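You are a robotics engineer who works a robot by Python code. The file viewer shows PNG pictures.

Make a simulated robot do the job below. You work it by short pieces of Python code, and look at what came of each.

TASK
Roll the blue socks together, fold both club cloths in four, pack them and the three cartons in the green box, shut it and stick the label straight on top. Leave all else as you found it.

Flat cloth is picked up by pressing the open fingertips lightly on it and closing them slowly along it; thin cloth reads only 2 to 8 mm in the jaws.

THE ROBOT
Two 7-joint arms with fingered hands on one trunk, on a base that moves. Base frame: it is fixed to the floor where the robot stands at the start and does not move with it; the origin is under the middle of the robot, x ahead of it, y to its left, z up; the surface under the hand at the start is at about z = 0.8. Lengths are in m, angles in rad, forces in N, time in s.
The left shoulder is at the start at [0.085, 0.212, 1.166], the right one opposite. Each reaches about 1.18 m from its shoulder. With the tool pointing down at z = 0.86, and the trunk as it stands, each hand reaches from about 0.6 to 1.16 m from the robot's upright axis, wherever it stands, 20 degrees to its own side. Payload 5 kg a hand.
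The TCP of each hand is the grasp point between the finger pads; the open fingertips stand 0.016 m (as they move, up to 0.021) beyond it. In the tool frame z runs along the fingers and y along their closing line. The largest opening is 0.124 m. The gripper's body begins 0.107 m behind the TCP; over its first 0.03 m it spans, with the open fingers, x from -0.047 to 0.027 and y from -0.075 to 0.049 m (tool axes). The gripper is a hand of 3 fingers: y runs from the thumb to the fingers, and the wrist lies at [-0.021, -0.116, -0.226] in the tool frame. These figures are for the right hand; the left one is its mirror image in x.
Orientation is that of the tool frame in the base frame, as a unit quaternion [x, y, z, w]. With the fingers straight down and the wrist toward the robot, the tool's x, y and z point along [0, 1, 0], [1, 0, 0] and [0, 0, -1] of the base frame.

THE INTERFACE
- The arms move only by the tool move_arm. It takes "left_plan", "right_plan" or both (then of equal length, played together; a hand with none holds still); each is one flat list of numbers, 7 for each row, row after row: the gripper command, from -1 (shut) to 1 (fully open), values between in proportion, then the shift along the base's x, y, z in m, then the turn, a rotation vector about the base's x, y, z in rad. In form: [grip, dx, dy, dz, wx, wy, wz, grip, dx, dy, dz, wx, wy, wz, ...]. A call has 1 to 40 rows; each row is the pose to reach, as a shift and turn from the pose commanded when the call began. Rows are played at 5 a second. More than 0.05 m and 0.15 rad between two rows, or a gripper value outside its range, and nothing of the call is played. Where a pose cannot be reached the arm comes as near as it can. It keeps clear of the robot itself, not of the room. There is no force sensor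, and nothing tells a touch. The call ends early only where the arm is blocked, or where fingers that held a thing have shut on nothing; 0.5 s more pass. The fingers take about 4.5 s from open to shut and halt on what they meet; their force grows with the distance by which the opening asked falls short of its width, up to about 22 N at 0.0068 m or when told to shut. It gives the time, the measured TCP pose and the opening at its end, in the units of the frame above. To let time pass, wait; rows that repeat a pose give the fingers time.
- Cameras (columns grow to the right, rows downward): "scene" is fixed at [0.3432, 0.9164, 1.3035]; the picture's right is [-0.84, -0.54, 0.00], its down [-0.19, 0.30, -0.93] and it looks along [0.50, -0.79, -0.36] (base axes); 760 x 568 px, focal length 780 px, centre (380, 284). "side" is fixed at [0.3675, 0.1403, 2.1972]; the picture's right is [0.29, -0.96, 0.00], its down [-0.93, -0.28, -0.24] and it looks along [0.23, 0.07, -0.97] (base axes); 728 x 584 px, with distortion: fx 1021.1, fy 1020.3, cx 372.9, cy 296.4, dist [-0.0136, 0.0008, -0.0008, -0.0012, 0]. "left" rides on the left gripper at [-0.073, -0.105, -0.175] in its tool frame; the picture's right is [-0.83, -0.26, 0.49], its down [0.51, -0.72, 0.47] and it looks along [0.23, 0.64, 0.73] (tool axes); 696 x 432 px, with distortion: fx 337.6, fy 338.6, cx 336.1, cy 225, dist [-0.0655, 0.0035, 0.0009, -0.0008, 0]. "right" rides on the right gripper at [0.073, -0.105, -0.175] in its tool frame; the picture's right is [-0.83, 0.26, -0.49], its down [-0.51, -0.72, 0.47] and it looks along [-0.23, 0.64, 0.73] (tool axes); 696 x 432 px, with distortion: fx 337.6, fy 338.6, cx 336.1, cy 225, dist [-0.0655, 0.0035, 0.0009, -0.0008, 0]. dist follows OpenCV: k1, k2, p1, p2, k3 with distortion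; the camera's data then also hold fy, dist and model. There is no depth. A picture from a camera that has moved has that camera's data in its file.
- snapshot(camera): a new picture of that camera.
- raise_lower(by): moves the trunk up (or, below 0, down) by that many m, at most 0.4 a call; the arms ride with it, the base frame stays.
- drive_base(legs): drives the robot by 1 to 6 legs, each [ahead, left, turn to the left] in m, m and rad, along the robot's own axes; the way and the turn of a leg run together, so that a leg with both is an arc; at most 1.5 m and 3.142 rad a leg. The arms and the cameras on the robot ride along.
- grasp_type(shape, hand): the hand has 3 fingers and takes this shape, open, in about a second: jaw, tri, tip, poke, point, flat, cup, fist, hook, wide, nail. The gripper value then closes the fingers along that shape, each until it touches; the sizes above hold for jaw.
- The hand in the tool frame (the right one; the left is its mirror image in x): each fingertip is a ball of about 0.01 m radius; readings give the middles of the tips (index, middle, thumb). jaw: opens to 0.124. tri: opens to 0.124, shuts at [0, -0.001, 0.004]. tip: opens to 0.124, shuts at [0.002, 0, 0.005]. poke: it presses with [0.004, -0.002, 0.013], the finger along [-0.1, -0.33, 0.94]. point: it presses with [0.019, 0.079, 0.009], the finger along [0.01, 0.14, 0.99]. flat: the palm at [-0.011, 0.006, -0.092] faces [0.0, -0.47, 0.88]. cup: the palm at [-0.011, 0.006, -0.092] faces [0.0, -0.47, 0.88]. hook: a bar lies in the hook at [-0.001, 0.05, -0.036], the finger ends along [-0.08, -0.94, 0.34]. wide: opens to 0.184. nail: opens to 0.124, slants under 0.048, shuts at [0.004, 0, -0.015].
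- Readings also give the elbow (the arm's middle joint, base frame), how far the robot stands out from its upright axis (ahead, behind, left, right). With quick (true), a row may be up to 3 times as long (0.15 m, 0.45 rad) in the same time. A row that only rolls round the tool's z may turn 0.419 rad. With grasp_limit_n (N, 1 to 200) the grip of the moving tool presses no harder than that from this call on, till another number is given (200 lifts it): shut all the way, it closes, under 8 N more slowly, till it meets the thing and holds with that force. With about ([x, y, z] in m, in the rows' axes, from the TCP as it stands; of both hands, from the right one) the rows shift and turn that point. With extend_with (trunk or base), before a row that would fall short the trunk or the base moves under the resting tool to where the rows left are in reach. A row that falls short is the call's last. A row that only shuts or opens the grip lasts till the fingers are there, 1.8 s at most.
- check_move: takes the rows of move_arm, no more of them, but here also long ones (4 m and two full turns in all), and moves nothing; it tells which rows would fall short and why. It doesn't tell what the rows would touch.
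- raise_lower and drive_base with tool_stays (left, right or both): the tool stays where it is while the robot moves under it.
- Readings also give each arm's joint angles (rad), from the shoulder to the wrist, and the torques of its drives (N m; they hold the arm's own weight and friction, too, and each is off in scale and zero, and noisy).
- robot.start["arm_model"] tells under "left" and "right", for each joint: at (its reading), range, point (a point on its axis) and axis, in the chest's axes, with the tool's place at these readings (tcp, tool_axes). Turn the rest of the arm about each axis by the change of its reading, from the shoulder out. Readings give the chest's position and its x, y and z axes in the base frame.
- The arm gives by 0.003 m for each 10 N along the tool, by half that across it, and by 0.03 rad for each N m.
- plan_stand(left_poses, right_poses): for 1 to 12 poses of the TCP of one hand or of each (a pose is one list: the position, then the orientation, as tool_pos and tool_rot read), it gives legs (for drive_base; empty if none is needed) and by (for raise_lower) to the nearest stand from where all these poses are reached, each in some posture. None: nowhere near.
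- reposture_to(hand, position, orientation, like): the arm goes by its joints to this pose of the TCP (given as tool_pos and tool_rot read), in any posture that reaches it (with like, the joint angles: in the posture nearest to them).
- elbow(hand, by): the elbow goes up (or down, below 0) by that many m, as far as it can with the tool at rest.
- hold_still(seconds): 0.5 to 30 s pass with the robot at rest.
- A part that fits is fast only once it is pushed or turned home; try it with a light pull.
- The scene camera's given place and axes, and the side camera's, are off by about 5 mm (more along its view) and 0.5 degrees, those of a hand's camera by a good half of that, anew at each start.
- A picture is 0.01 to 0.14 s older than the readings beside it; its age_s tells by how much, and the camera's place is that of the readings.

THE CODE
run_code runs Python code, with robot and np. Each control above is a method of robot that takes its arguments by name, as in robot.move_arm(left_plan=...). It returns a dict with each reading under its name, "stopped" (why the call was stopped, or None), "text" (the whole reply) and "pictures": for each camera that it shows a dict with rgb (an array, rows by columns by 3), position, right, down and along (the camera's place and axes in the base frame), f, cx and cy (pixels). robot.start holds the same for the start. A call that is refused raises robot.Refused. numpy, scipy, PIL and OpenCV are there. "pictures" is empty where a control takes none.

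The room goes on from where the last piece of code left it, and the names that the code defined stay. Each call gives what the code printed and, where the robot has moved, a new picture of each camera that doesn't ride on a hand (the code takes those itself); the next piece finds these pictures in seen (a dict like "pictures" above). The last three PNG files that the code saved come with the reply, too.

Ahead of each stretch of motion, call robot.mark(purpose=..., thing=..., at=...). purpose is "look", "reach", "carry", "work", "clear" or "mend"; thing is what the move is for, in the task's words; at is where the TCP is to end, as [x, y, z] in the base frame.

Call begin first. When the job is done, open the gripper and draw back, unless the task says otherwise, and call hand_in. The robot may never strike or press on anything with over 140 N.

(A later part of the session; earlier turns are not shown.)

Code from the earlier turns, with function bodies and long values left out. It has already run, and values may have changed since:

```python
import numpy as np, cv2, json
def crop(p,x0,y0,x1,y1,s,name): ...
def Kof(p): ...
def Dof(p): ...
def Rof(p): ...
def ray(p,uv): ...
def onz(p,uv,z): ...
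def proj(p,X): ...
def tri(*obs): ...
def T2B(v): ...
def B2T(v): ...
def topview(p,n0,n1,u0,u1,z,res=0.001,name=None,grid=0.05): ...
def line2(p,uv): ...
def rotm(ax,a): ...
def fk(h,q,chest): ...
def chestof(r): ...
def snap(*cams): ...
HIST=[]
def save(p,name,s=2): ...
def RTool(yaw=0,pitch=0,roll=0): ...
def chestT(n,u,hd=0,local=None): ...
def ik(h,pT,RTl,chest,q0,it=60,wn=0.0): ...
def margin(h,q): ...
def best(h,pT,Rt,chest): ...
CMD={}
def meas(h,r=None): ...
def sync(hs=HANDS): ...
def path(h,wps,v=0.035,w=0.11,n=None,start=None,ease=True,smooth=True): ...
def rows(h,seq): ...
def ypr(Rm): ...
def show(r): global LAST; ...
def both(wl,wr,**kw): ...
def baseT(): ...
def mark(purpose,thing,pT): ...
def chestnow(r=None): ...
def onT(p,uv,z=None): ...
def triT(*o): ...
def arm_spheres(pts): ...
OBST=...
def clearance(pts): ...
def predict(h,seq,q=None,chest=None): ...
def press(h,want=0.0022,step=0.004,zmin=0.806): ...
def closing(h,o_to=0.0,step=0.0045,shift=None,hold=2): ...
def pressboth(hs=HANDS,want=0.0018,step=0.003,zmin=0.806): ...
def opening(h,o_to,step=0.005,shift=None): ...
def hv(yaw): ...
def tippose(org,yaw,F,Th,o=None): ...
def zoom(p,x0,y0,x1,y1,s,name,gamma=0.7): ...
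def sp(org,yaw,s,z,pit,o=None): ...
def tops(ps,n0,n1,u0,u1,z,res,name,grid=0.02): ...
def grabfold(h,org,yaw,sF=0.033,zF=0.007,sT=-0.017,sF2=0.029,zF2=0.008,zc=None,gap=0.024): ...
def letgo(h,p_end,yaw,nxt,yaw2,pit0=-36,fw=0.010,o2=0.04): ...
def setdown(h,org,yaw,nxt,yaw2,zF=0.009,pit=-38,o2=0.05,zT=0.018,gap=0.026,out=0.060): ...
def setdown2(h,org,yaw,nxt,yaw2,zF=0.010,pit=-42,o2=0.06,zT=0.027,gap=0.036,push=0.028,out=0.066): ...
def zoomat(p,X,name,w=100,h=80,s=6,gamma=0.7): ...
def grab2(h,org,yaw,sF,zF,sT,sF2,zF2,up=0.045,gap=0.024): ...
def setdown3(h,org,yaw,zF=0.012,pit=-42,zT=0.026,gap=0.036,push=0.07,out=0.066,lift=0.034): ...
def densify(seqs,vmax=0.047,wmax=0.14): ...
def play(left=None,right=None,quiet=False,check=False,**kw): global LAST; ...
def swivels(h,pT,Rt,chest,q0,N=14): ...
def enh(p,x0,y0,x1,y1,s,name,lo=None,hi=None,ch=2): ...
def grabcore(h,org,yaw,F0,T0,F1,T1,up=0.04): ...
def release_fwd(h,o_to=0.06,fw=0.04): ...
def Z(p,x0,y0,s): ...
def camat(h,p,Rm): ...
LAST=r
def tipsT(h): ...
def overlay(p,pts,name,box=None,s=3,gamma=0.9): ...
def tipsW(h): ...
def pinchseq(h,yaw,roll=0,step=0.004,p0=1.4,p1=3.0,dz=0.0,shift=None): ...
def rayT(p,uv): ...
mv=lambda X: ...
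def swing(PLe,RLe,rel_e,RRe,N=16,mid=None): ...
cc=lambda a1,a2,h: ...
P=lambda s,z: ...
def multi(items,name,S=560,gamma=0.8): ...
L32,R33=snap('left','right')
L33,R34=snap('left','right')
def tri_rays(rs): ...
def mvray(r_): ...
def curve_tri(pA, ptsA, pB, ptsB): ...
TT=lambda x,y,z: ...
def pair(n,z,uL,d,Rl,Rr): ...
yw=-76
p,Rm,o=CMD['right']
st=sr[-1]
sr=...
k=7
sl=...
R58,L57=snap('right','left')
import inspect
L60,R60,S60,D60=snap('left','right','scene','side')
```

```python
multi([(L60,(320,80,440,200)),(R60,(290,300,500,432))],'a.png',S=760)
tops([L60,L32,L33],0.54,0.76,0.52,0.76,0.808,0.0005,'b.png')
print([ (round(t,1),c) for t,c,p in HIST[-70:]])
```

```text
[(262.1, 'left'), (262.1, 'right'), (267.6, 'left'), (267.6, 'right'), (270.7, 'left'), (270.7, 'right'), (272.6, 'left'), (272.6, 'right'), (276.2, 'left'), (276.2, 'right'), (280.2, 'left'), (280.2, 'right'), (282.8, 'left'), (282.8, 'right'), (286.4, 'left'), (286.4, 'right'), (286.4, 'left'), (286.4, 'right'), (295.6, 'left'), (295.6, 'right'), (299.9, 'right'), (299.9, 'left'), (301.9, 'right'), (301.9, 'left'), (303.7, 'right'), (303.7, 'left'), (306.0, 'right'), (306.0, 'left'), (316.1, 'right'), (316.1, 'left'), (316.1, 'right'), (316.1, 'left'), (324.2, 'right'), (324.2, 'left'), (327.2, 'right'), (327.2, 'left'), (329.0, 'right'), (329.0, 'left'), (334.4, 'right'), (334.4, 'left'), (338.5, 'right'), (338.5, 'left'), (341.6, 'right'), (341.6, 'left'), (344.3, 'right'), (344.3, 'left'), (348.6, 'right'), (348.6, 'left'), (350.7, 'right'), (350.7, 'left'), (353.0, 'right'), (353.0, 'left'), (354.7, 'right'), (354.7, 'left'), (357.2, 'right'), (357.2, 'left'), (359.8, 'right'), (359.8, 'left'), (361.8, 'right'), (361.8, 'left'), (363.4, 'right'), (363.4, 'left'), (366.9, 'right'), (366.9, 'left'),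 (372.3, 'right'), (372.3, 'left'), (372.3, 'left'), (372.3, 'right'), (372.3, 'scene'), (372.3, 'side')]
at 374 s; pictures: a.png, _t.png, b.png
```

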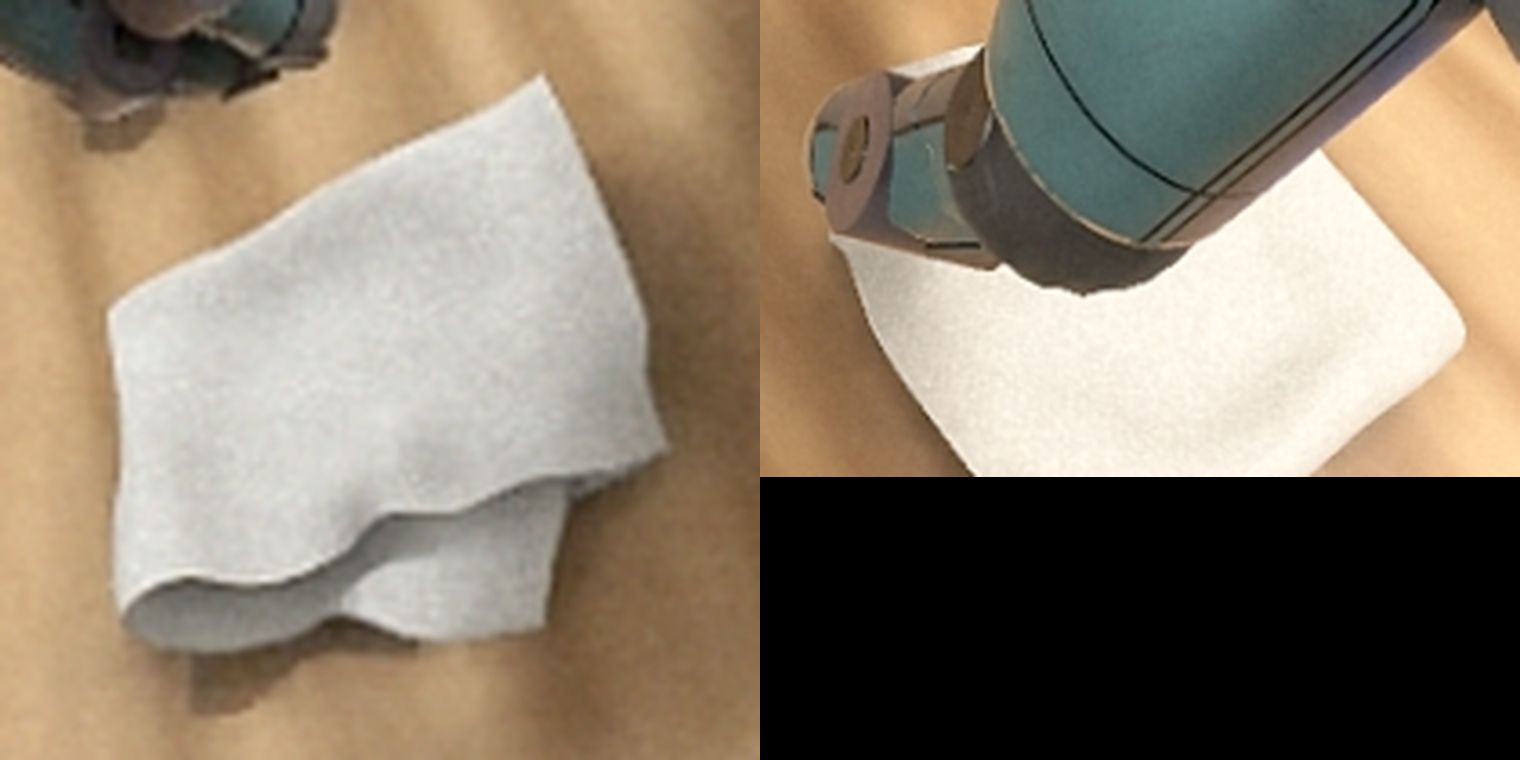

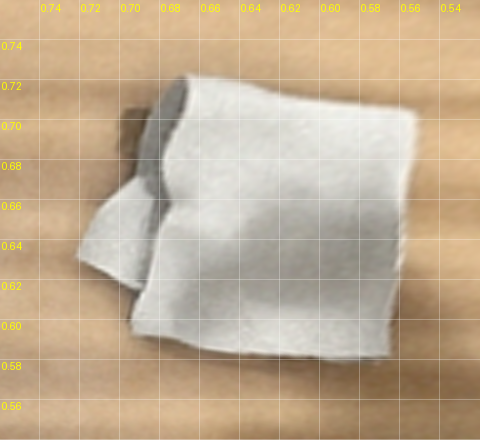

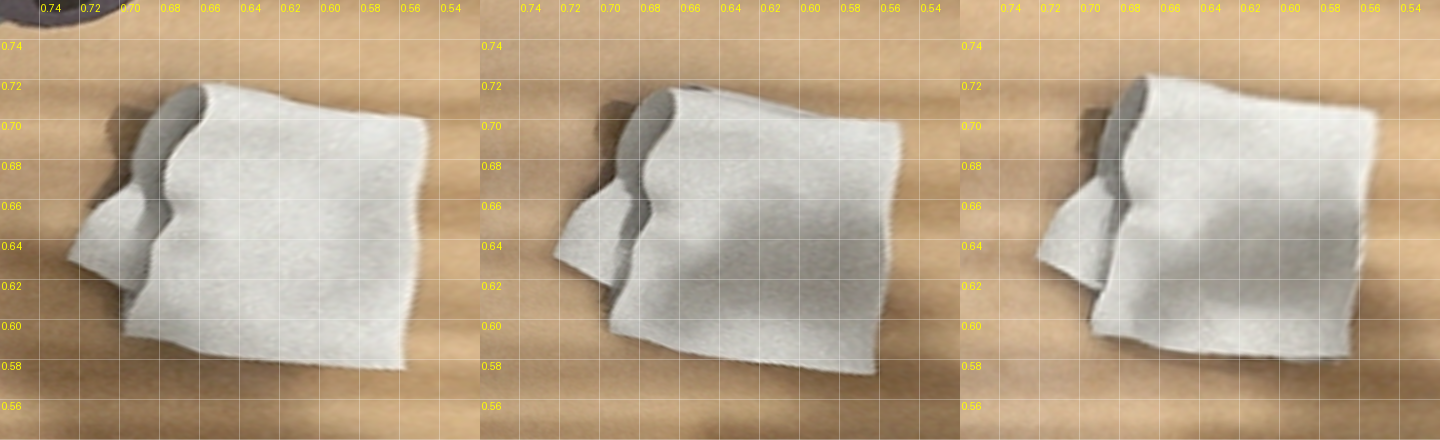

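```python
wl=[((0.69,0.925,0.905),RTool(-88,-14,0),None),((0.69,0.88,0.862),RTool(-90,-20,0),None),((0.69,0.83,0.830),RTool(-90,-20,0),None)]
wr=[((0.65,0.64,0.93),RTool(10,2,10),0.052),((0.688,0.625,0.872),RTool(-8,1.4,0),0.052)]
sq=both(wl,wr,v=0.016,w=0.08)
print(len(sq['left']))
predict('left',sq['left']);predict('right',sq['right'])
```

```text
14
left q [ 1.06  0.46 -1.09  1.27  1.21 -1.35 -0.93] elbow [0.349 1.114 1.119] err 0.0002 margin 0.61 {}
right q [ 0.81  0.52 -0.95  1.73  0.26 -1.38  1.05] elbow [0.272 0.291 1.051] err 0.0 margin 0.62 {}
at 374 s; pictures: none, as the robot has not moved
```

```python
mark('work','red club cloth',(0.69,0.83,0.83))
play(left=sq['left'][:8],right=sq['right'][:8])
L61,R61=snap('left','right')
save(L61,'a.png',1.6);save(R61,'b.png',1.6)
```

```text
stopped: None clock 376.5
left [0.6888 0.8924 0.8736] ypr [-88.9 -18.4   0.4] err mm [-1.2 -0.1  2.5] open 0.0 elbow [0.332 1.166 1.138] 
   q [1.065, 0.579, -1.04, 1.356, 1.286, -1.382, -0.949] tq [39.5, 7.05, 9.27, 6.42, 0.89, 0.84, -0.31]
right [0.6504 0.639  0.9302] ypr [ 9.6  1.9 10.1] err mm [ 0.3 -0.9  0.3] open 0.0495 elbow [0.249 0.232 1.077] 
   q [0.796, 0.665, -0.887, 1.888, 0.564, -1.171, 0.843] tq [30.7, 7.9, 11.82, 13.72, -0.77, 0.7, -0.85]
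at 377 s; pictures: scene, side, a.png, b.png
```

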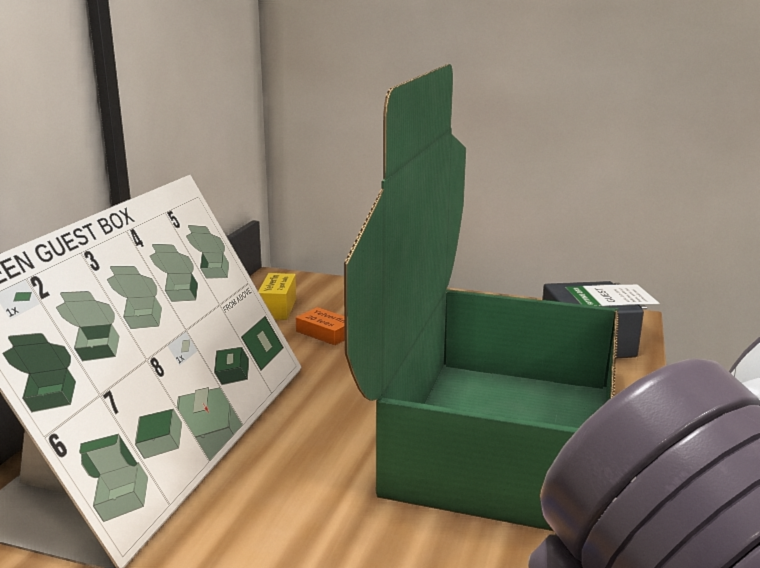

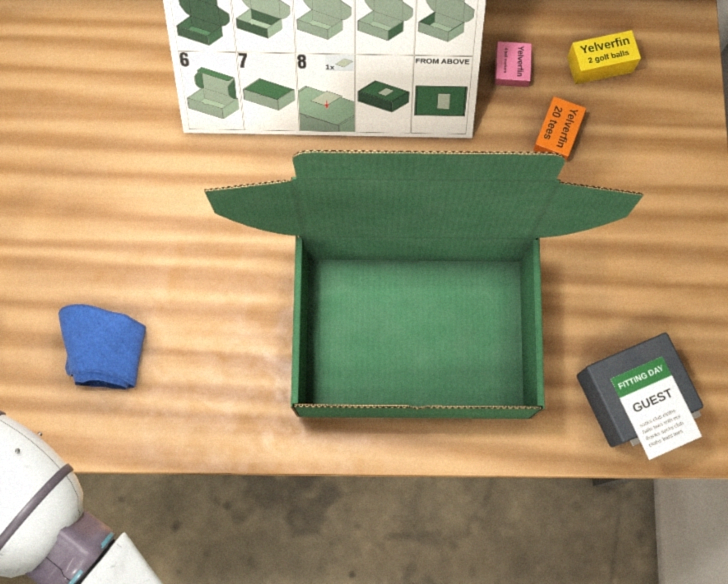

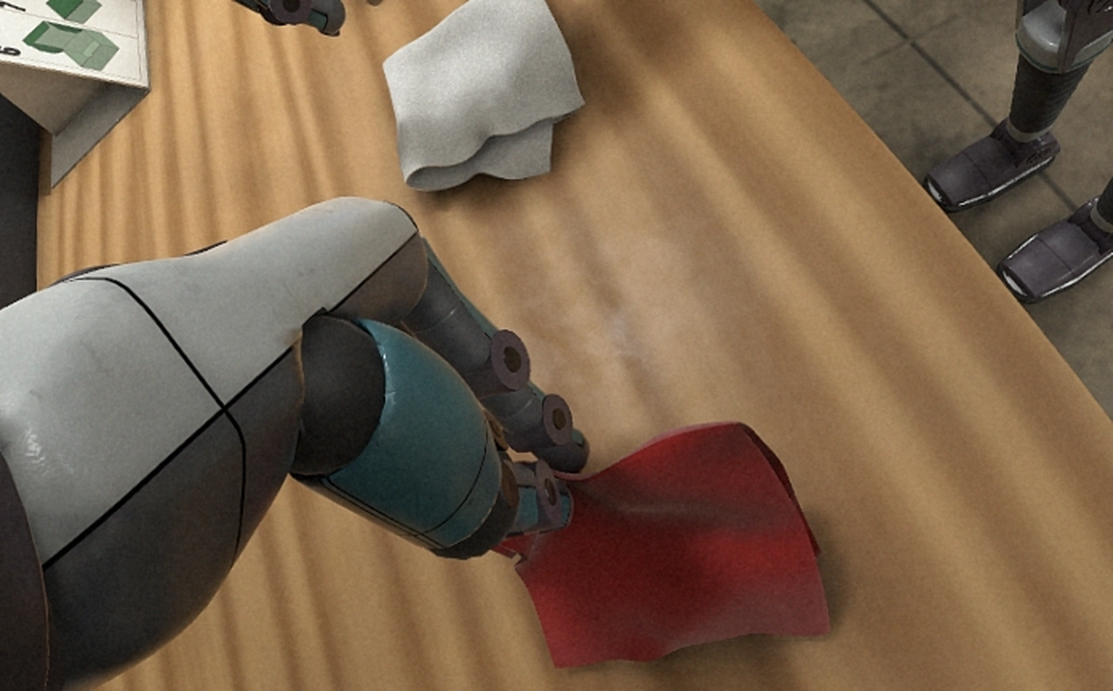

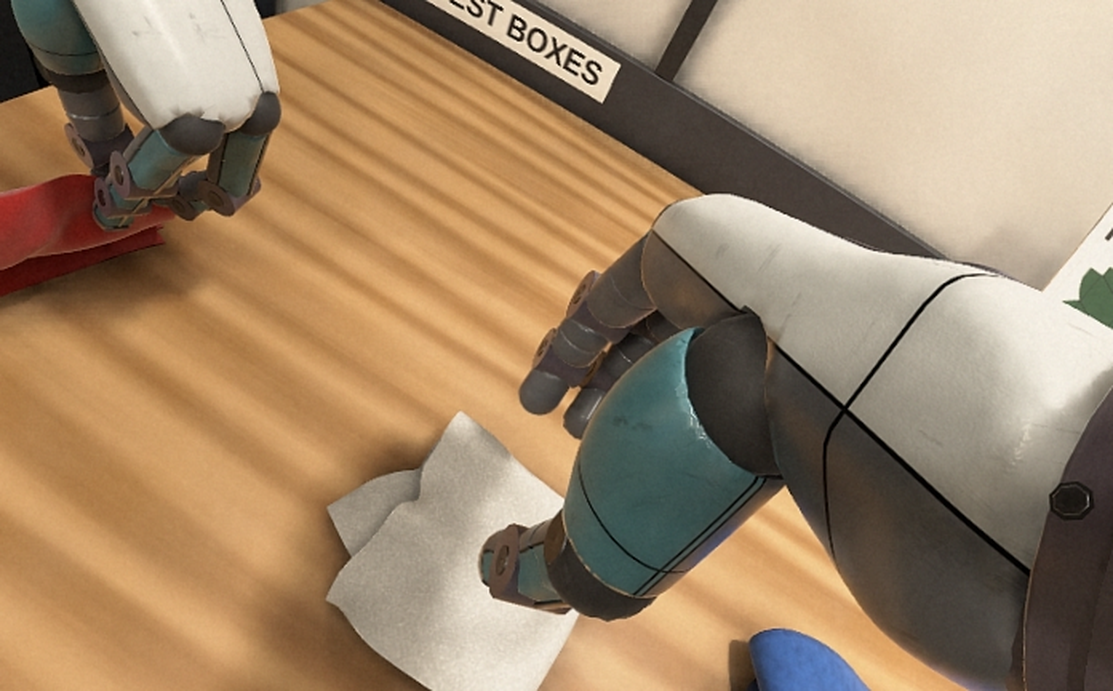

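```python
multi([(L61,(290,240,540,432)),(R61,(0,70,200,220))],'a.png',S=780,gamma=0.6)
```

```text
at 377 s; pictures: a.png
```

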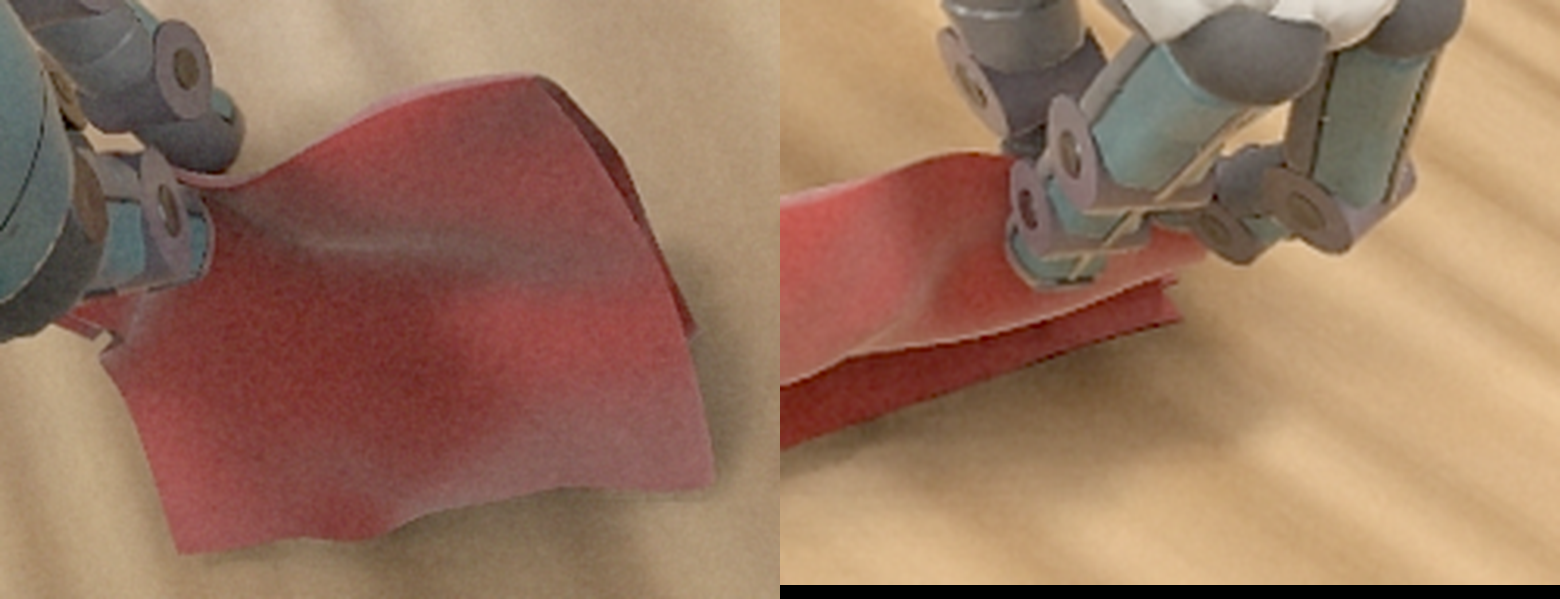

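```python
play(left=sq['left'][8:],right=sq['right'][8:])
L62,R62=snap('left','right')
save(L62,'a.png',1.6);save(R62,'b.png',1.6)
```

```text
stopped: None clock 378.5
left [0.6883 0.8298 0.832 ] ypr [-89.6 -20.    0.4] err mm [-1.7 -0.2  2. ] open 0.0 elbow [0.347 1.117 1.118] 
   q [1.051, 0.468, -1.086, 1.288, 1.206, -1.347, -0.911] tq [40.12, 4.67, 8.46, 7.18, 0.85, 0.86, -0.26]
right [0.6876 0.625  0.8721] ypr [-8.   1.5  0.1] err mm [-0.4 -0.   0.1] open 0.0495 elbow [0.272 0.291 1.052] 
   q [0.808, 0.527, -0.951, 1.737, 0.257, -1.377, 1.059] tq [33.36, 4.68, 10.95, 14.28, -1.17, 0.36, -0.67]
at 379 s; pictures: scene, side, a.png, b.png
```

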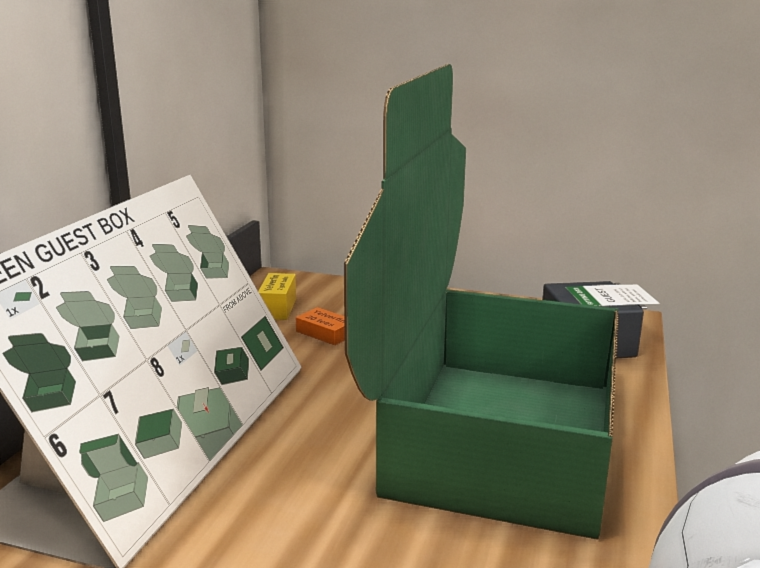

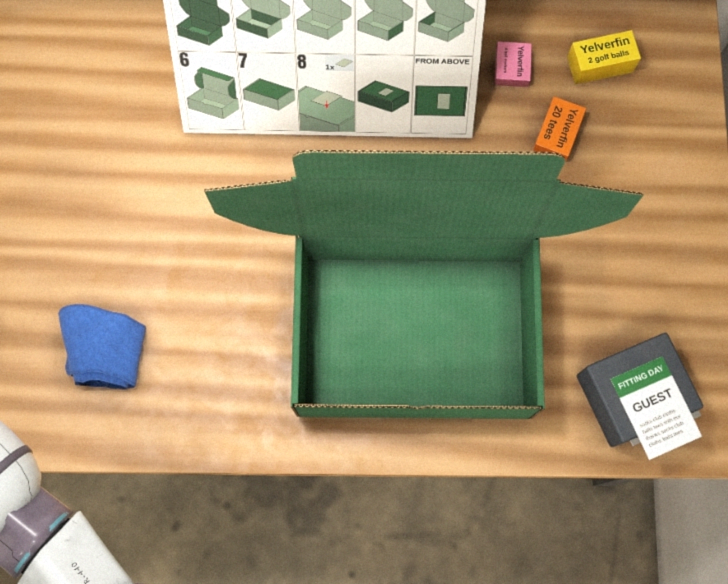

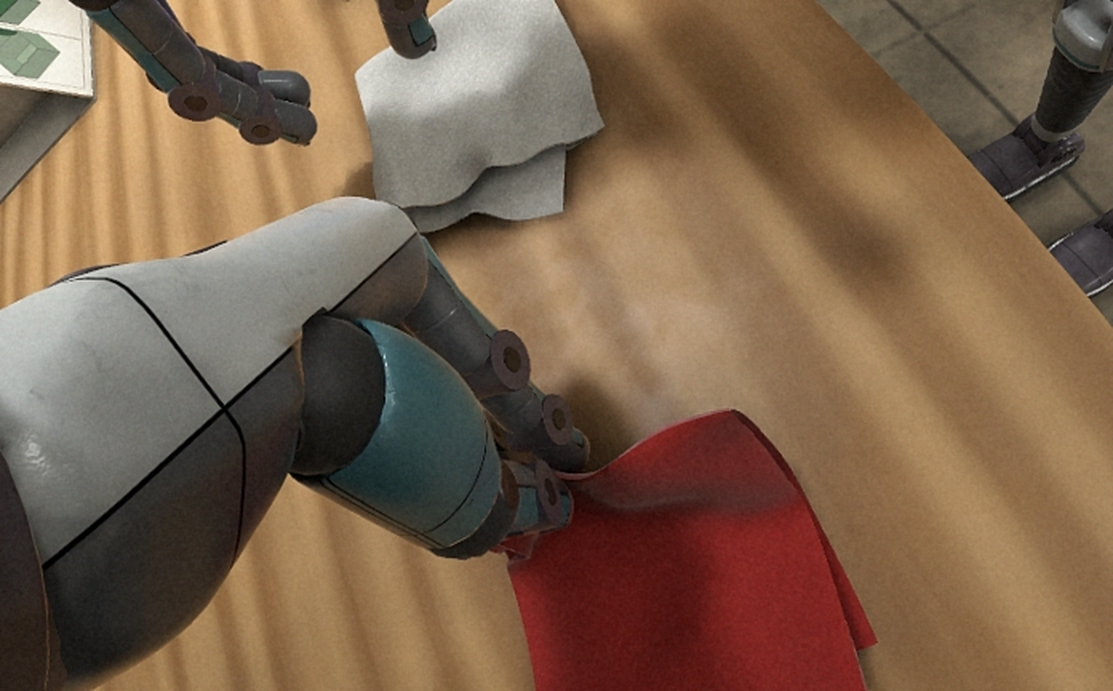

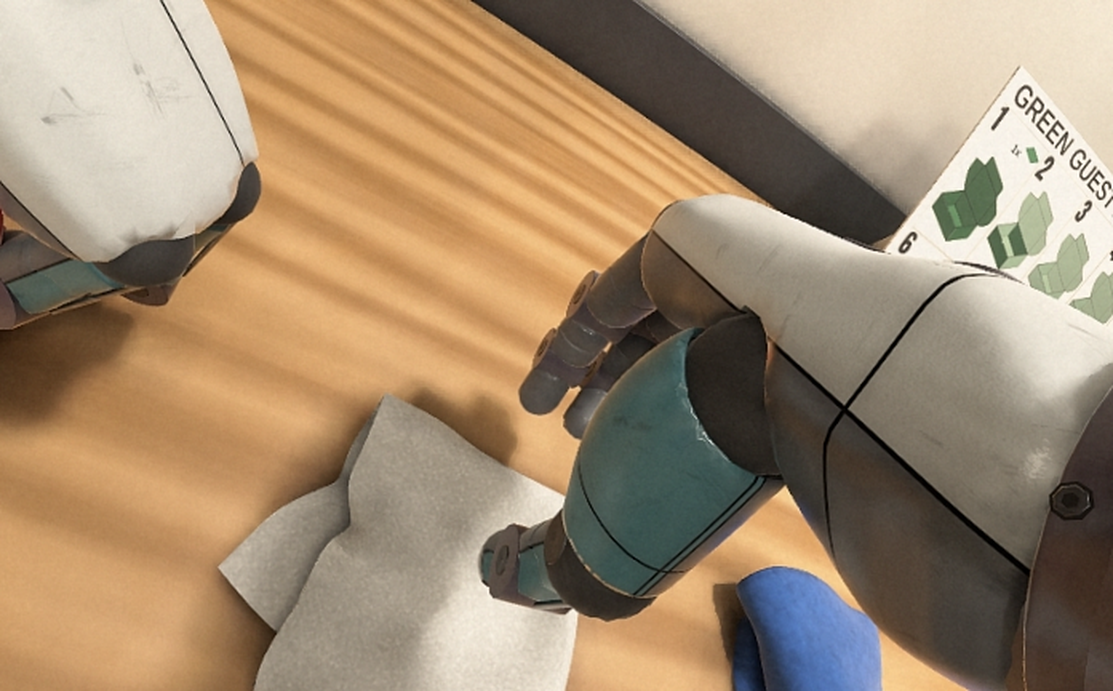

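```python
tp=tipsW('right');print(np.round(tp,4))
pts=[[t[0],t[1],0.806] for t in tp]
tops([R62,R61,L62],0.56,0.76,0.52,0.74,0.812,0.0005,'b.png')
overlay(R62,pts,'a.png',(120,200,420,432),4)
overlay(L62,pts+[list(t) for t in tp],'c.png',(100,0,400,200),4)
```

```text
[[0.7238 0.6286 0.8678]
 [0.7216 0.6042 0.8676]
 [0.6506 0.6298 0.8672]]
at 379 s; pictures: b.png, a.png, c.png
```

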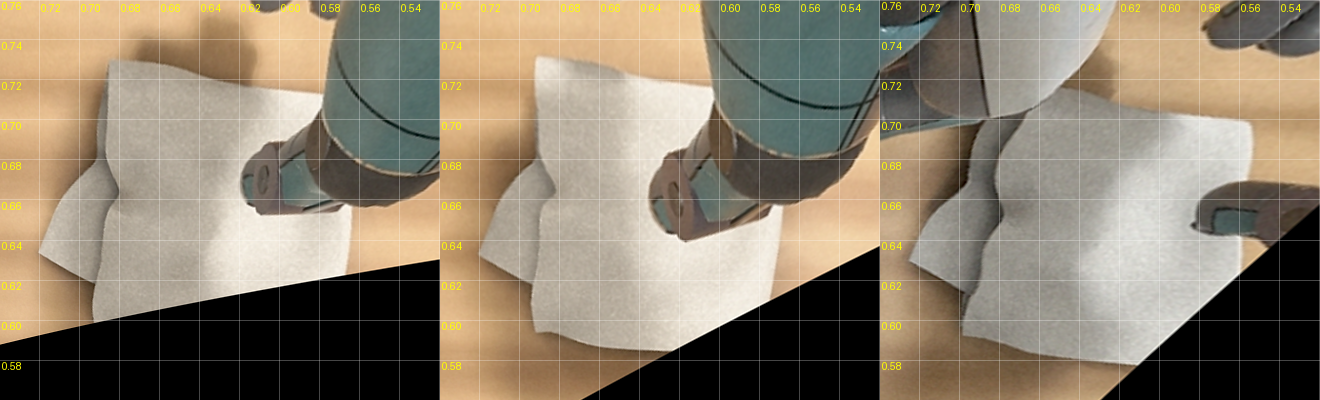

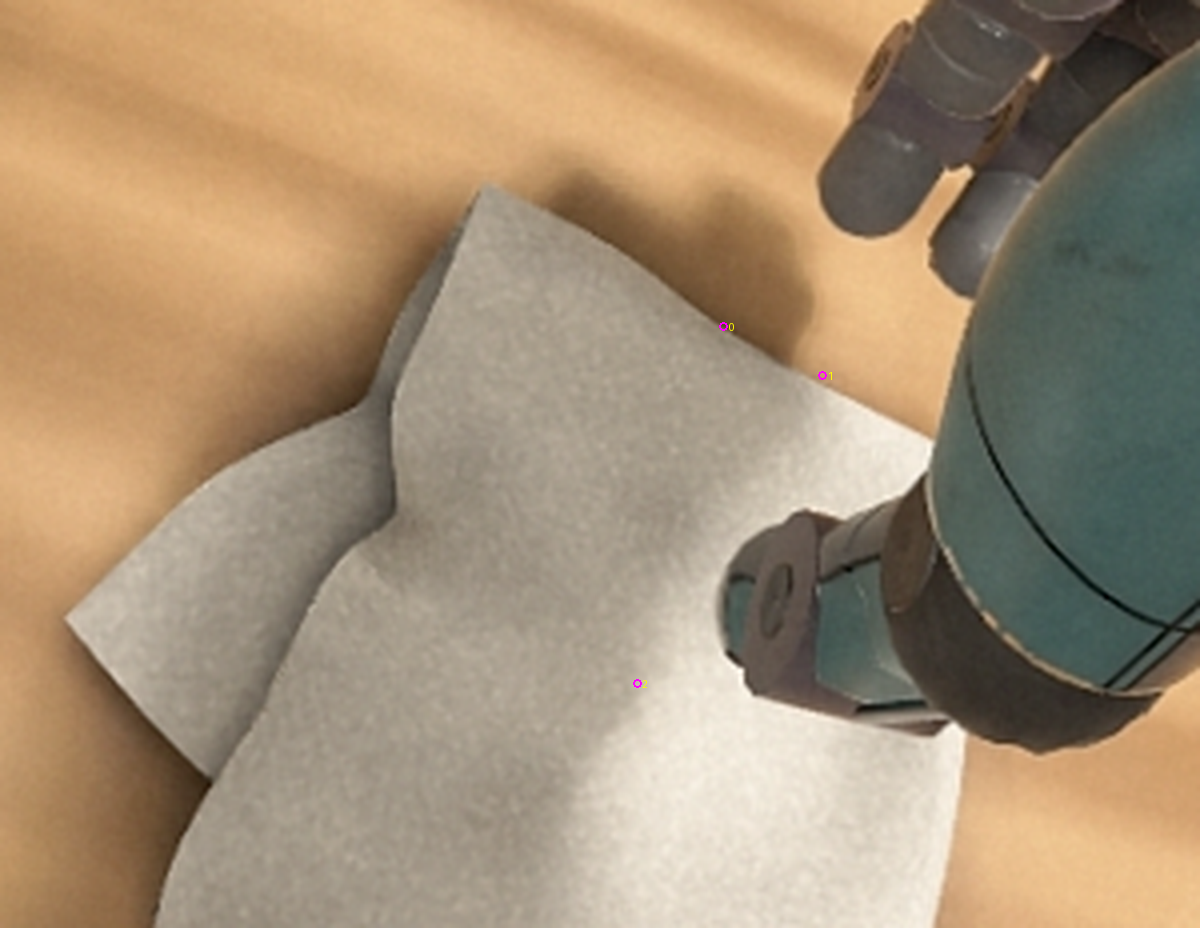

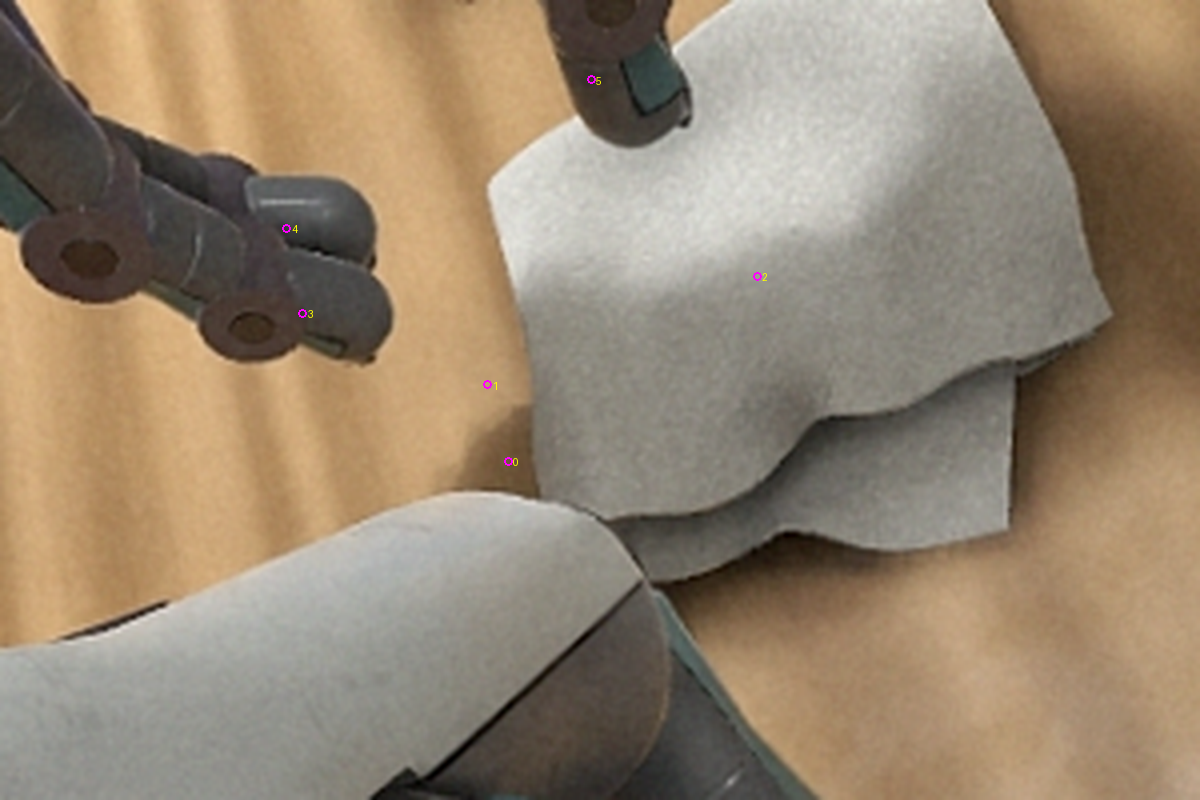

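```python
mark('reach','white club cloth',(0.699,0.627,0.823))
play(right=path('right',[((0.699,0.627,0.848),RTool(-8,-2,0),0.052),((0.699,0.627,0.829),RTool(-8,-3,0),0.052)],v=0.015))
press('right',want=0.0022,step=0.003,zmin=0.816)
L63,R63=snap('left','right')
multi([(L63,(160,0,400,180)),(R63,(180,180,440,432))],'a.png',S=780)
show(LAST);print(np.round(tipsW('right'),4))
```

```text
stopped: None clock 379.8
left [0.6885 0.83   0.832 ] ypr [-89.6 -20.    0.4] err mm [-1.5 -0.   2. ] open 0.0 elbow [0.347 1.117 1.118] 
   q [1.051, 0.468, -1.086, 1.288, 1.206, -1.347, -0.911] tq [41.04, 4.84, 8.19, 7.35, 0.68, 0.76, -0.23]
right [0.6987 0.6262 0.8288] ypr [-8.  -2.9 -0.2] err mm [-0.3 -0.8 -0.2] open 0.0498 elbow [0.277 0.309 1.045] 
   q [0.808, 0.483, -0.951, 1.611, 0.302, -1.333, 1.014] tq [34.32, 3.99, 10.83, 14.43, -1.13, 0.34, -0.6]
right z cmd 0.826 meas 0.826 tq 34.51
right z cmd 0.823 meas 0.8233 tq 34.54
right z cmd 0.82 meas 0.8226 tq 32.17
stopped: None clock 381.4
left [0.6884 0.83   0.8324] ypr [-89.6 -20.    0.4] err mm [-1.6  0.   2.4] open 0.0 elbow [0.347 1.117 1.118] 
   q [1.051, 0.468, -1.086, 1.288, 1.206, -1.347, -0.911] tq [40.32, 3.74, 7.89, 6.86, 0.86, 0.84, -0.28]
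right [0.6991 0.6261 0.8226] ypr [-7.9 -2.6 -0.1] err mm [ 0.1 -0.9  2.6] open 0.0498 elbow [0.276 0.31  1.043] 
   q [0.801, 0.48, -0.953, 1.6, 0.293, -1.319, 1.016] tq [32.17, 2.97, 9.63, 13.01, -0.78, 0.08, -0.68]
[[0.7349 0.6298 0.8158]
 [0.7327 0.6055 0.8156]
 [0.6618 0.6309 0.8204]]
at 382 s; pictures: scene, side, a.png
```

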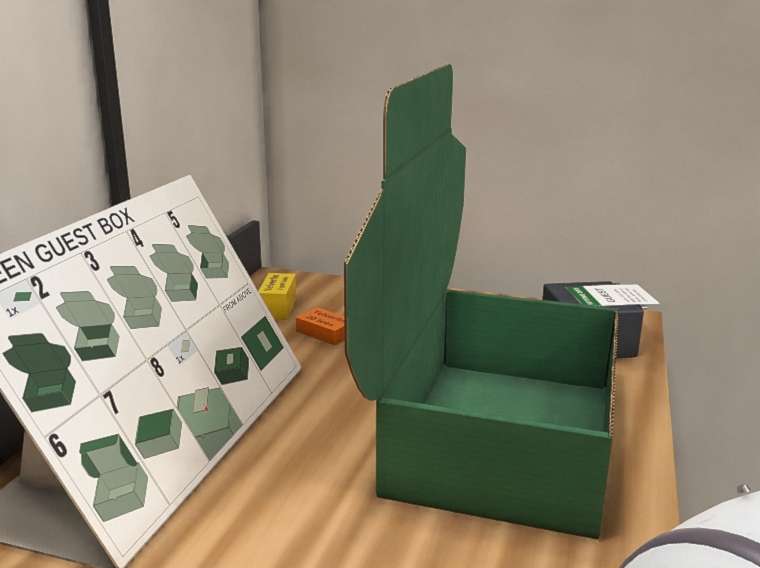

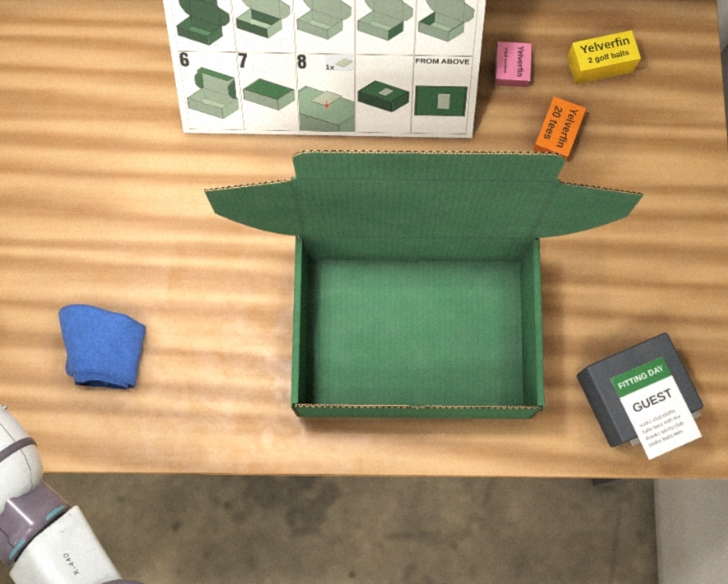

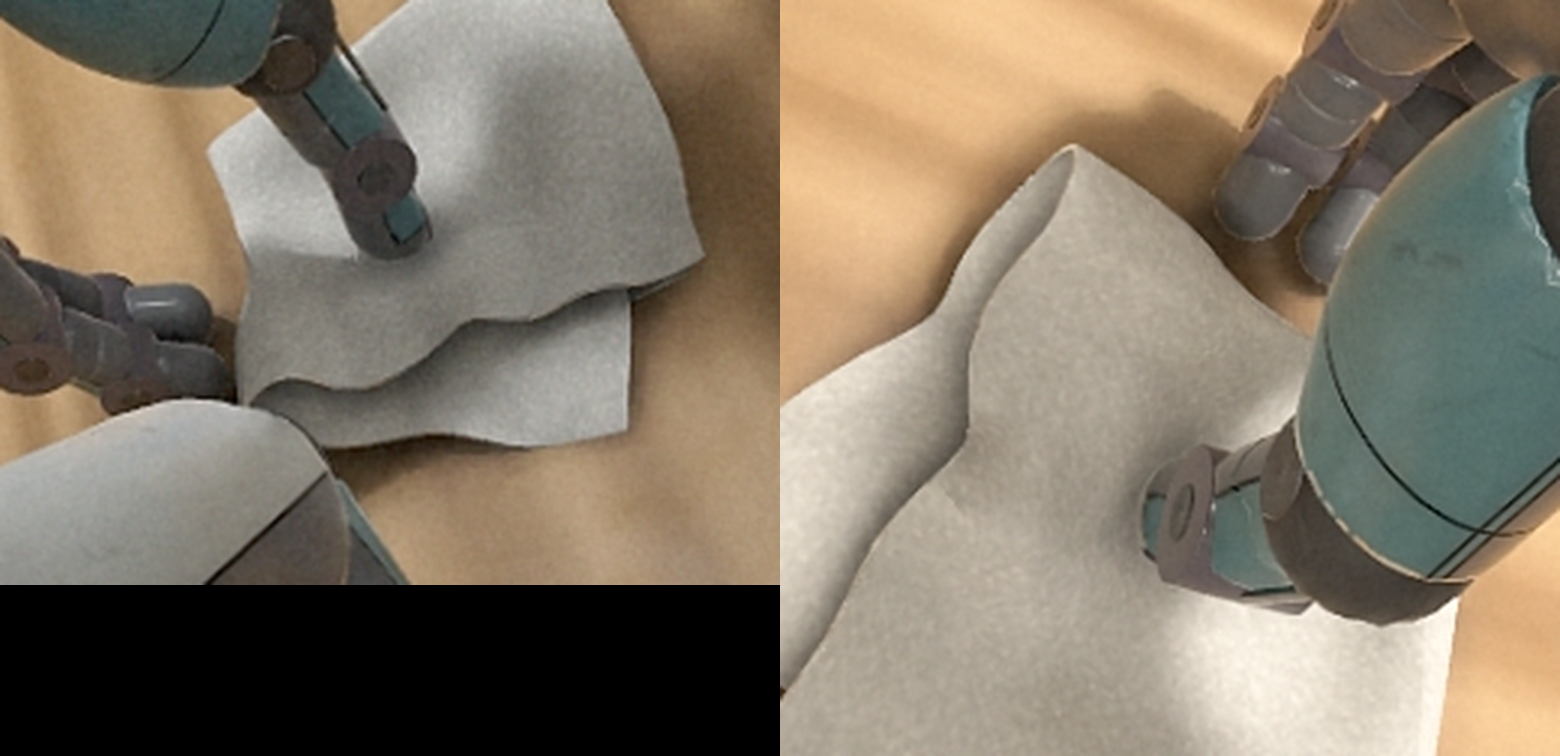

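```python
mark('reach','white club cloth',(0.678,0.63,0.82))
s=pinchseq('right',-8,0,step=0.004,p0=-3,p1=-3,dz=0.0,shift=-0.0215*hv(-8))
print(len(s))
play(right=s[:6])
L64,R64=snap('left','right')
multi([(L64,(160,0,400,180)),(R64,(180,180,440,432))],'a.png',S=780)
print(np.round(tipsW('right'),4))
```

```text
12
stopped: None clock 383.2
left [0.6885 0.8301 0.8323] ypr [-89.6 -20.    0.4] err mm [-1.5  0.1  2.3] open 0.0 elbow [0.347 1.117 1.118] 
   q [1.052, 0.468, -1.086, 1.288, 1.206, -1.347, -0.911] tq [40.28, 4.7, 8.53, 7.27, 0.77, 0.87, -0.15]
right [0.6883 0.6286 0.8207] ypr [-7.9 -2.7 -0.2] err mm [0.2 0.1 0.7] open 0.0204 elbow [0.27  0.308 1.039] 
   q [0.787, 0.487, -0.953, 1.627, 0.283, -1.332, 1.026] tq [33.81, 3.76, 10.0, 13.98, -0.93, 0.11, -0.73]
[[0.7051 0.6341 0.8169]
 [0.7068 0.611  0.8171]
 [0.6788 0.6305 0.8205]]
at 384 s; pictures: scene, side, a.png
```

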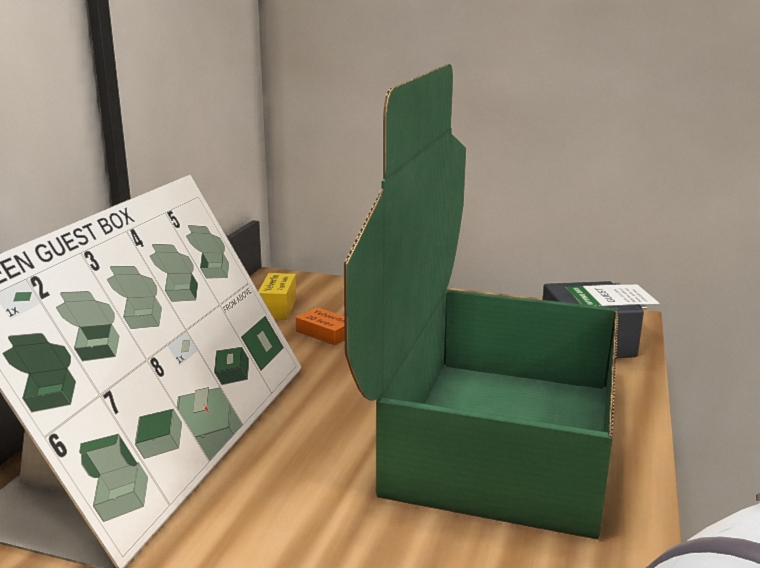

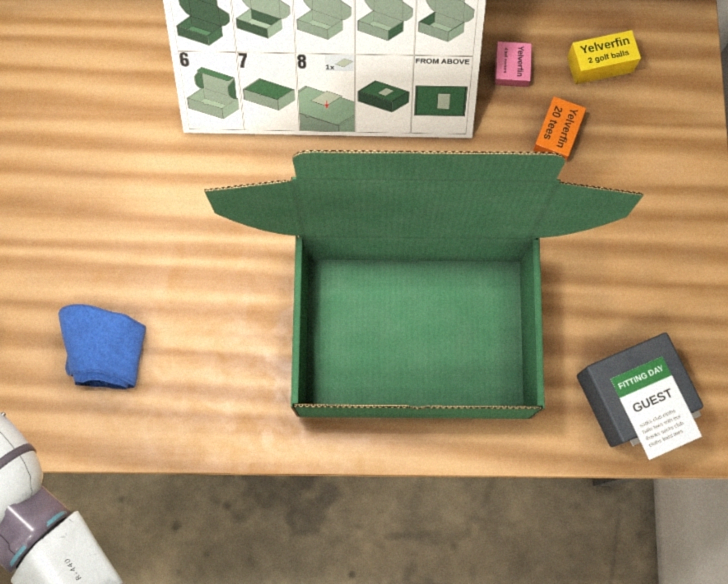

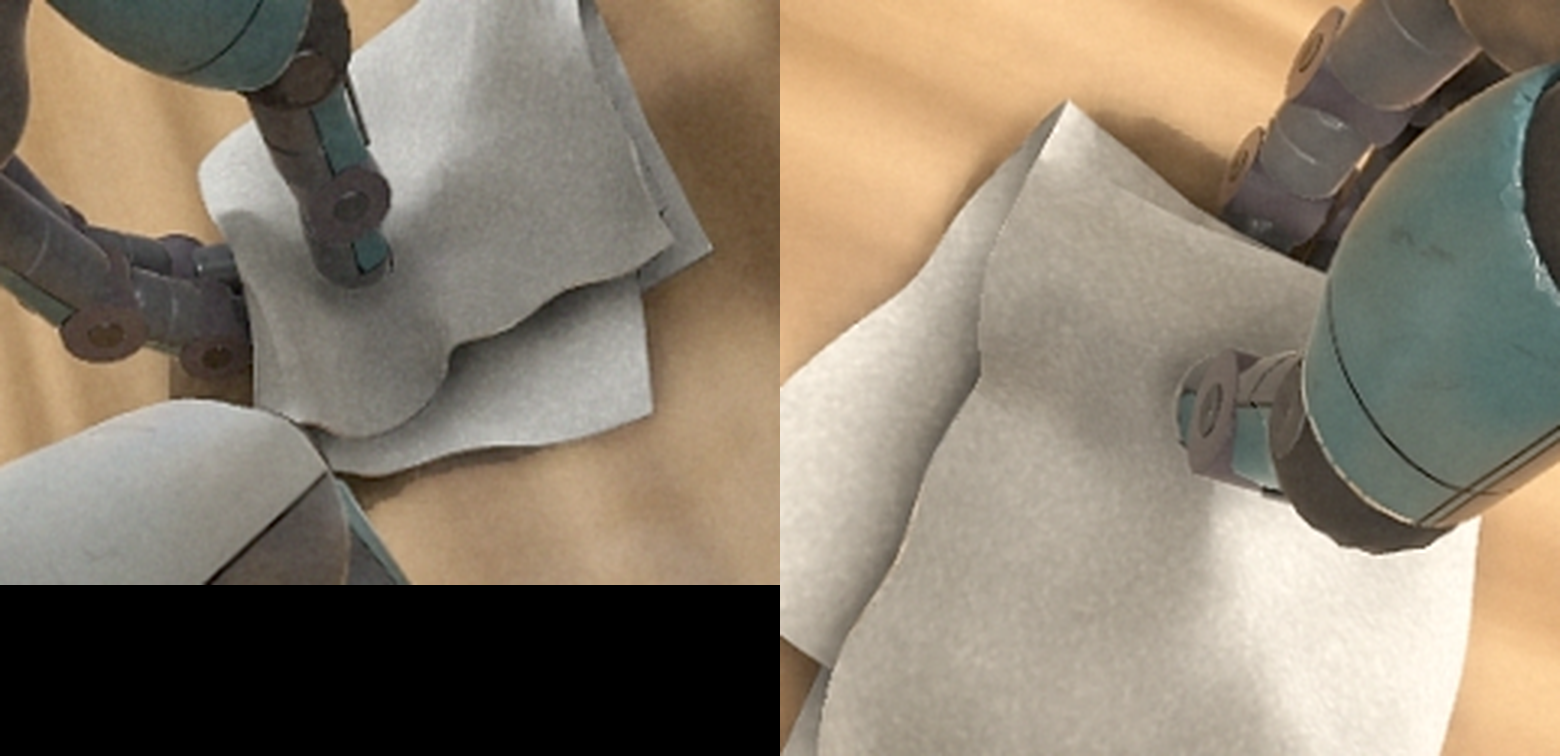

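```python
print(LAST['right_fingertips'])
play(right=s[6:])
L65,R65=snap('left','right')
multi([(L65,(160,0,400,180)),(R65,(180,180,440,432))],'a.png',S=780)
print(np.round(tipsW('right'),4),LAST['right_fingertips'])
```

```text
[[0.0078, 0.016, 0.003], [-0.0149, 0.0209, 0.0027], [0.0006, -0.0097, 0.0007]]
stopped: None clock 385.7
left [0.6885 0.8301 0.8324] ypr [-89.6 -20.    0.4] err mm [-1.5  0.1  2.4] open 0.0 elbow [0.347 1.117 1.118] 
   q [1.052, 0.468, -1.086, 1.288, 1.206, -1.347, -0.911] tq [40.99, 4.32, 7.8, 7.35, 0.67, 0.83, -0.26]
right [0.6781 0.6297 0.8206] ypr [-7.9 -2.7 -0.2] err mm [ 0.4 -0.3  0.6] open 0.0126 elbow [0.267 0.302 1.04 ] 
   q [0.784, 0.501, -0.969, 1.655, 0.283, -1.342, 1.049] tq [33.43, 3.54, 10.15, 14.18, -0.98, 0.08, -0.73]
[[0.6925 0.6365 0.817 ]
 [0.6894 0.6123 0.8168]
 [0.6724 0.6313 0.8209]] [[0.0087, 0.0134, 0.0029], [-0.0157, 0.0137, 0.0032], [0.0008, -0.0059, 0.0]]
at 386 s; pictures: scene, side, a.png
```

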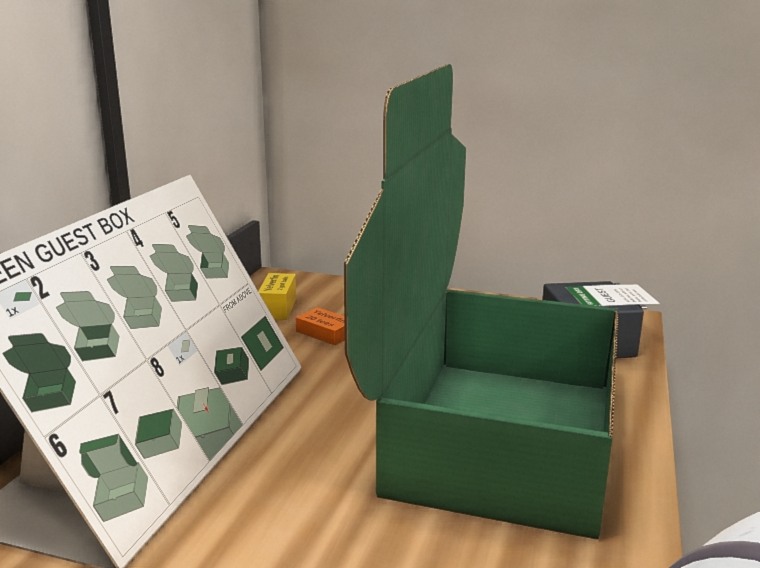

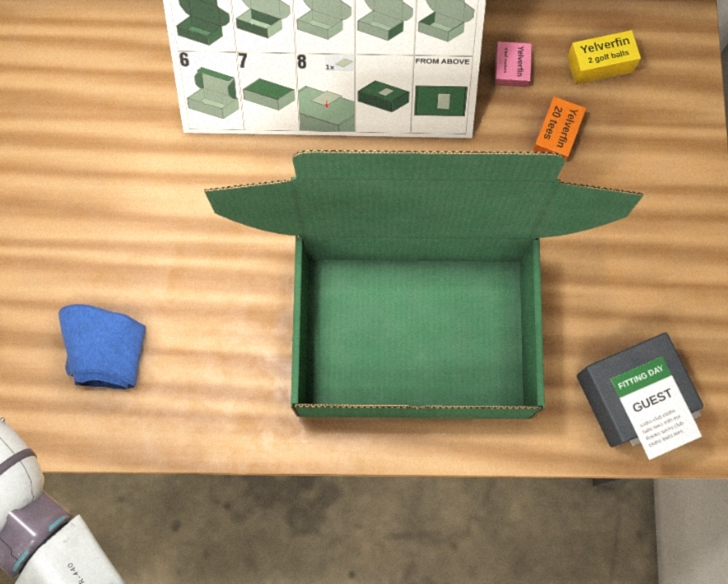

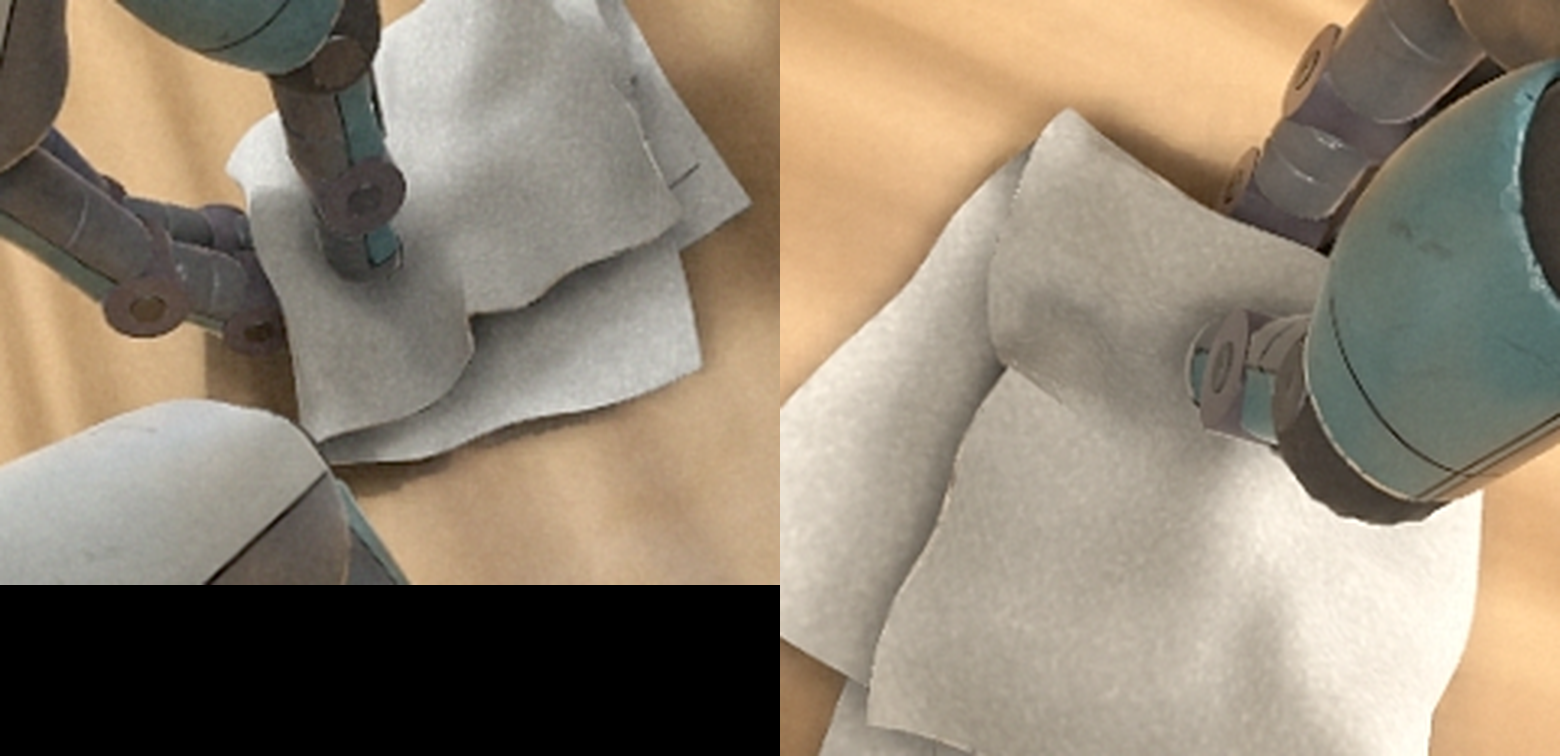

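```python
tops([L62,L64,L65,R65],0.54,0.74,0.54,0.74,0.808,0.0005,'b.png')
save(R65,'c.png',1.6)
multi([(L65,(260,0,420,140))],'a.png',S=900,gamma=0.9)
```

```text
at 386 s; pictures: b.png, c.png, a.png
```

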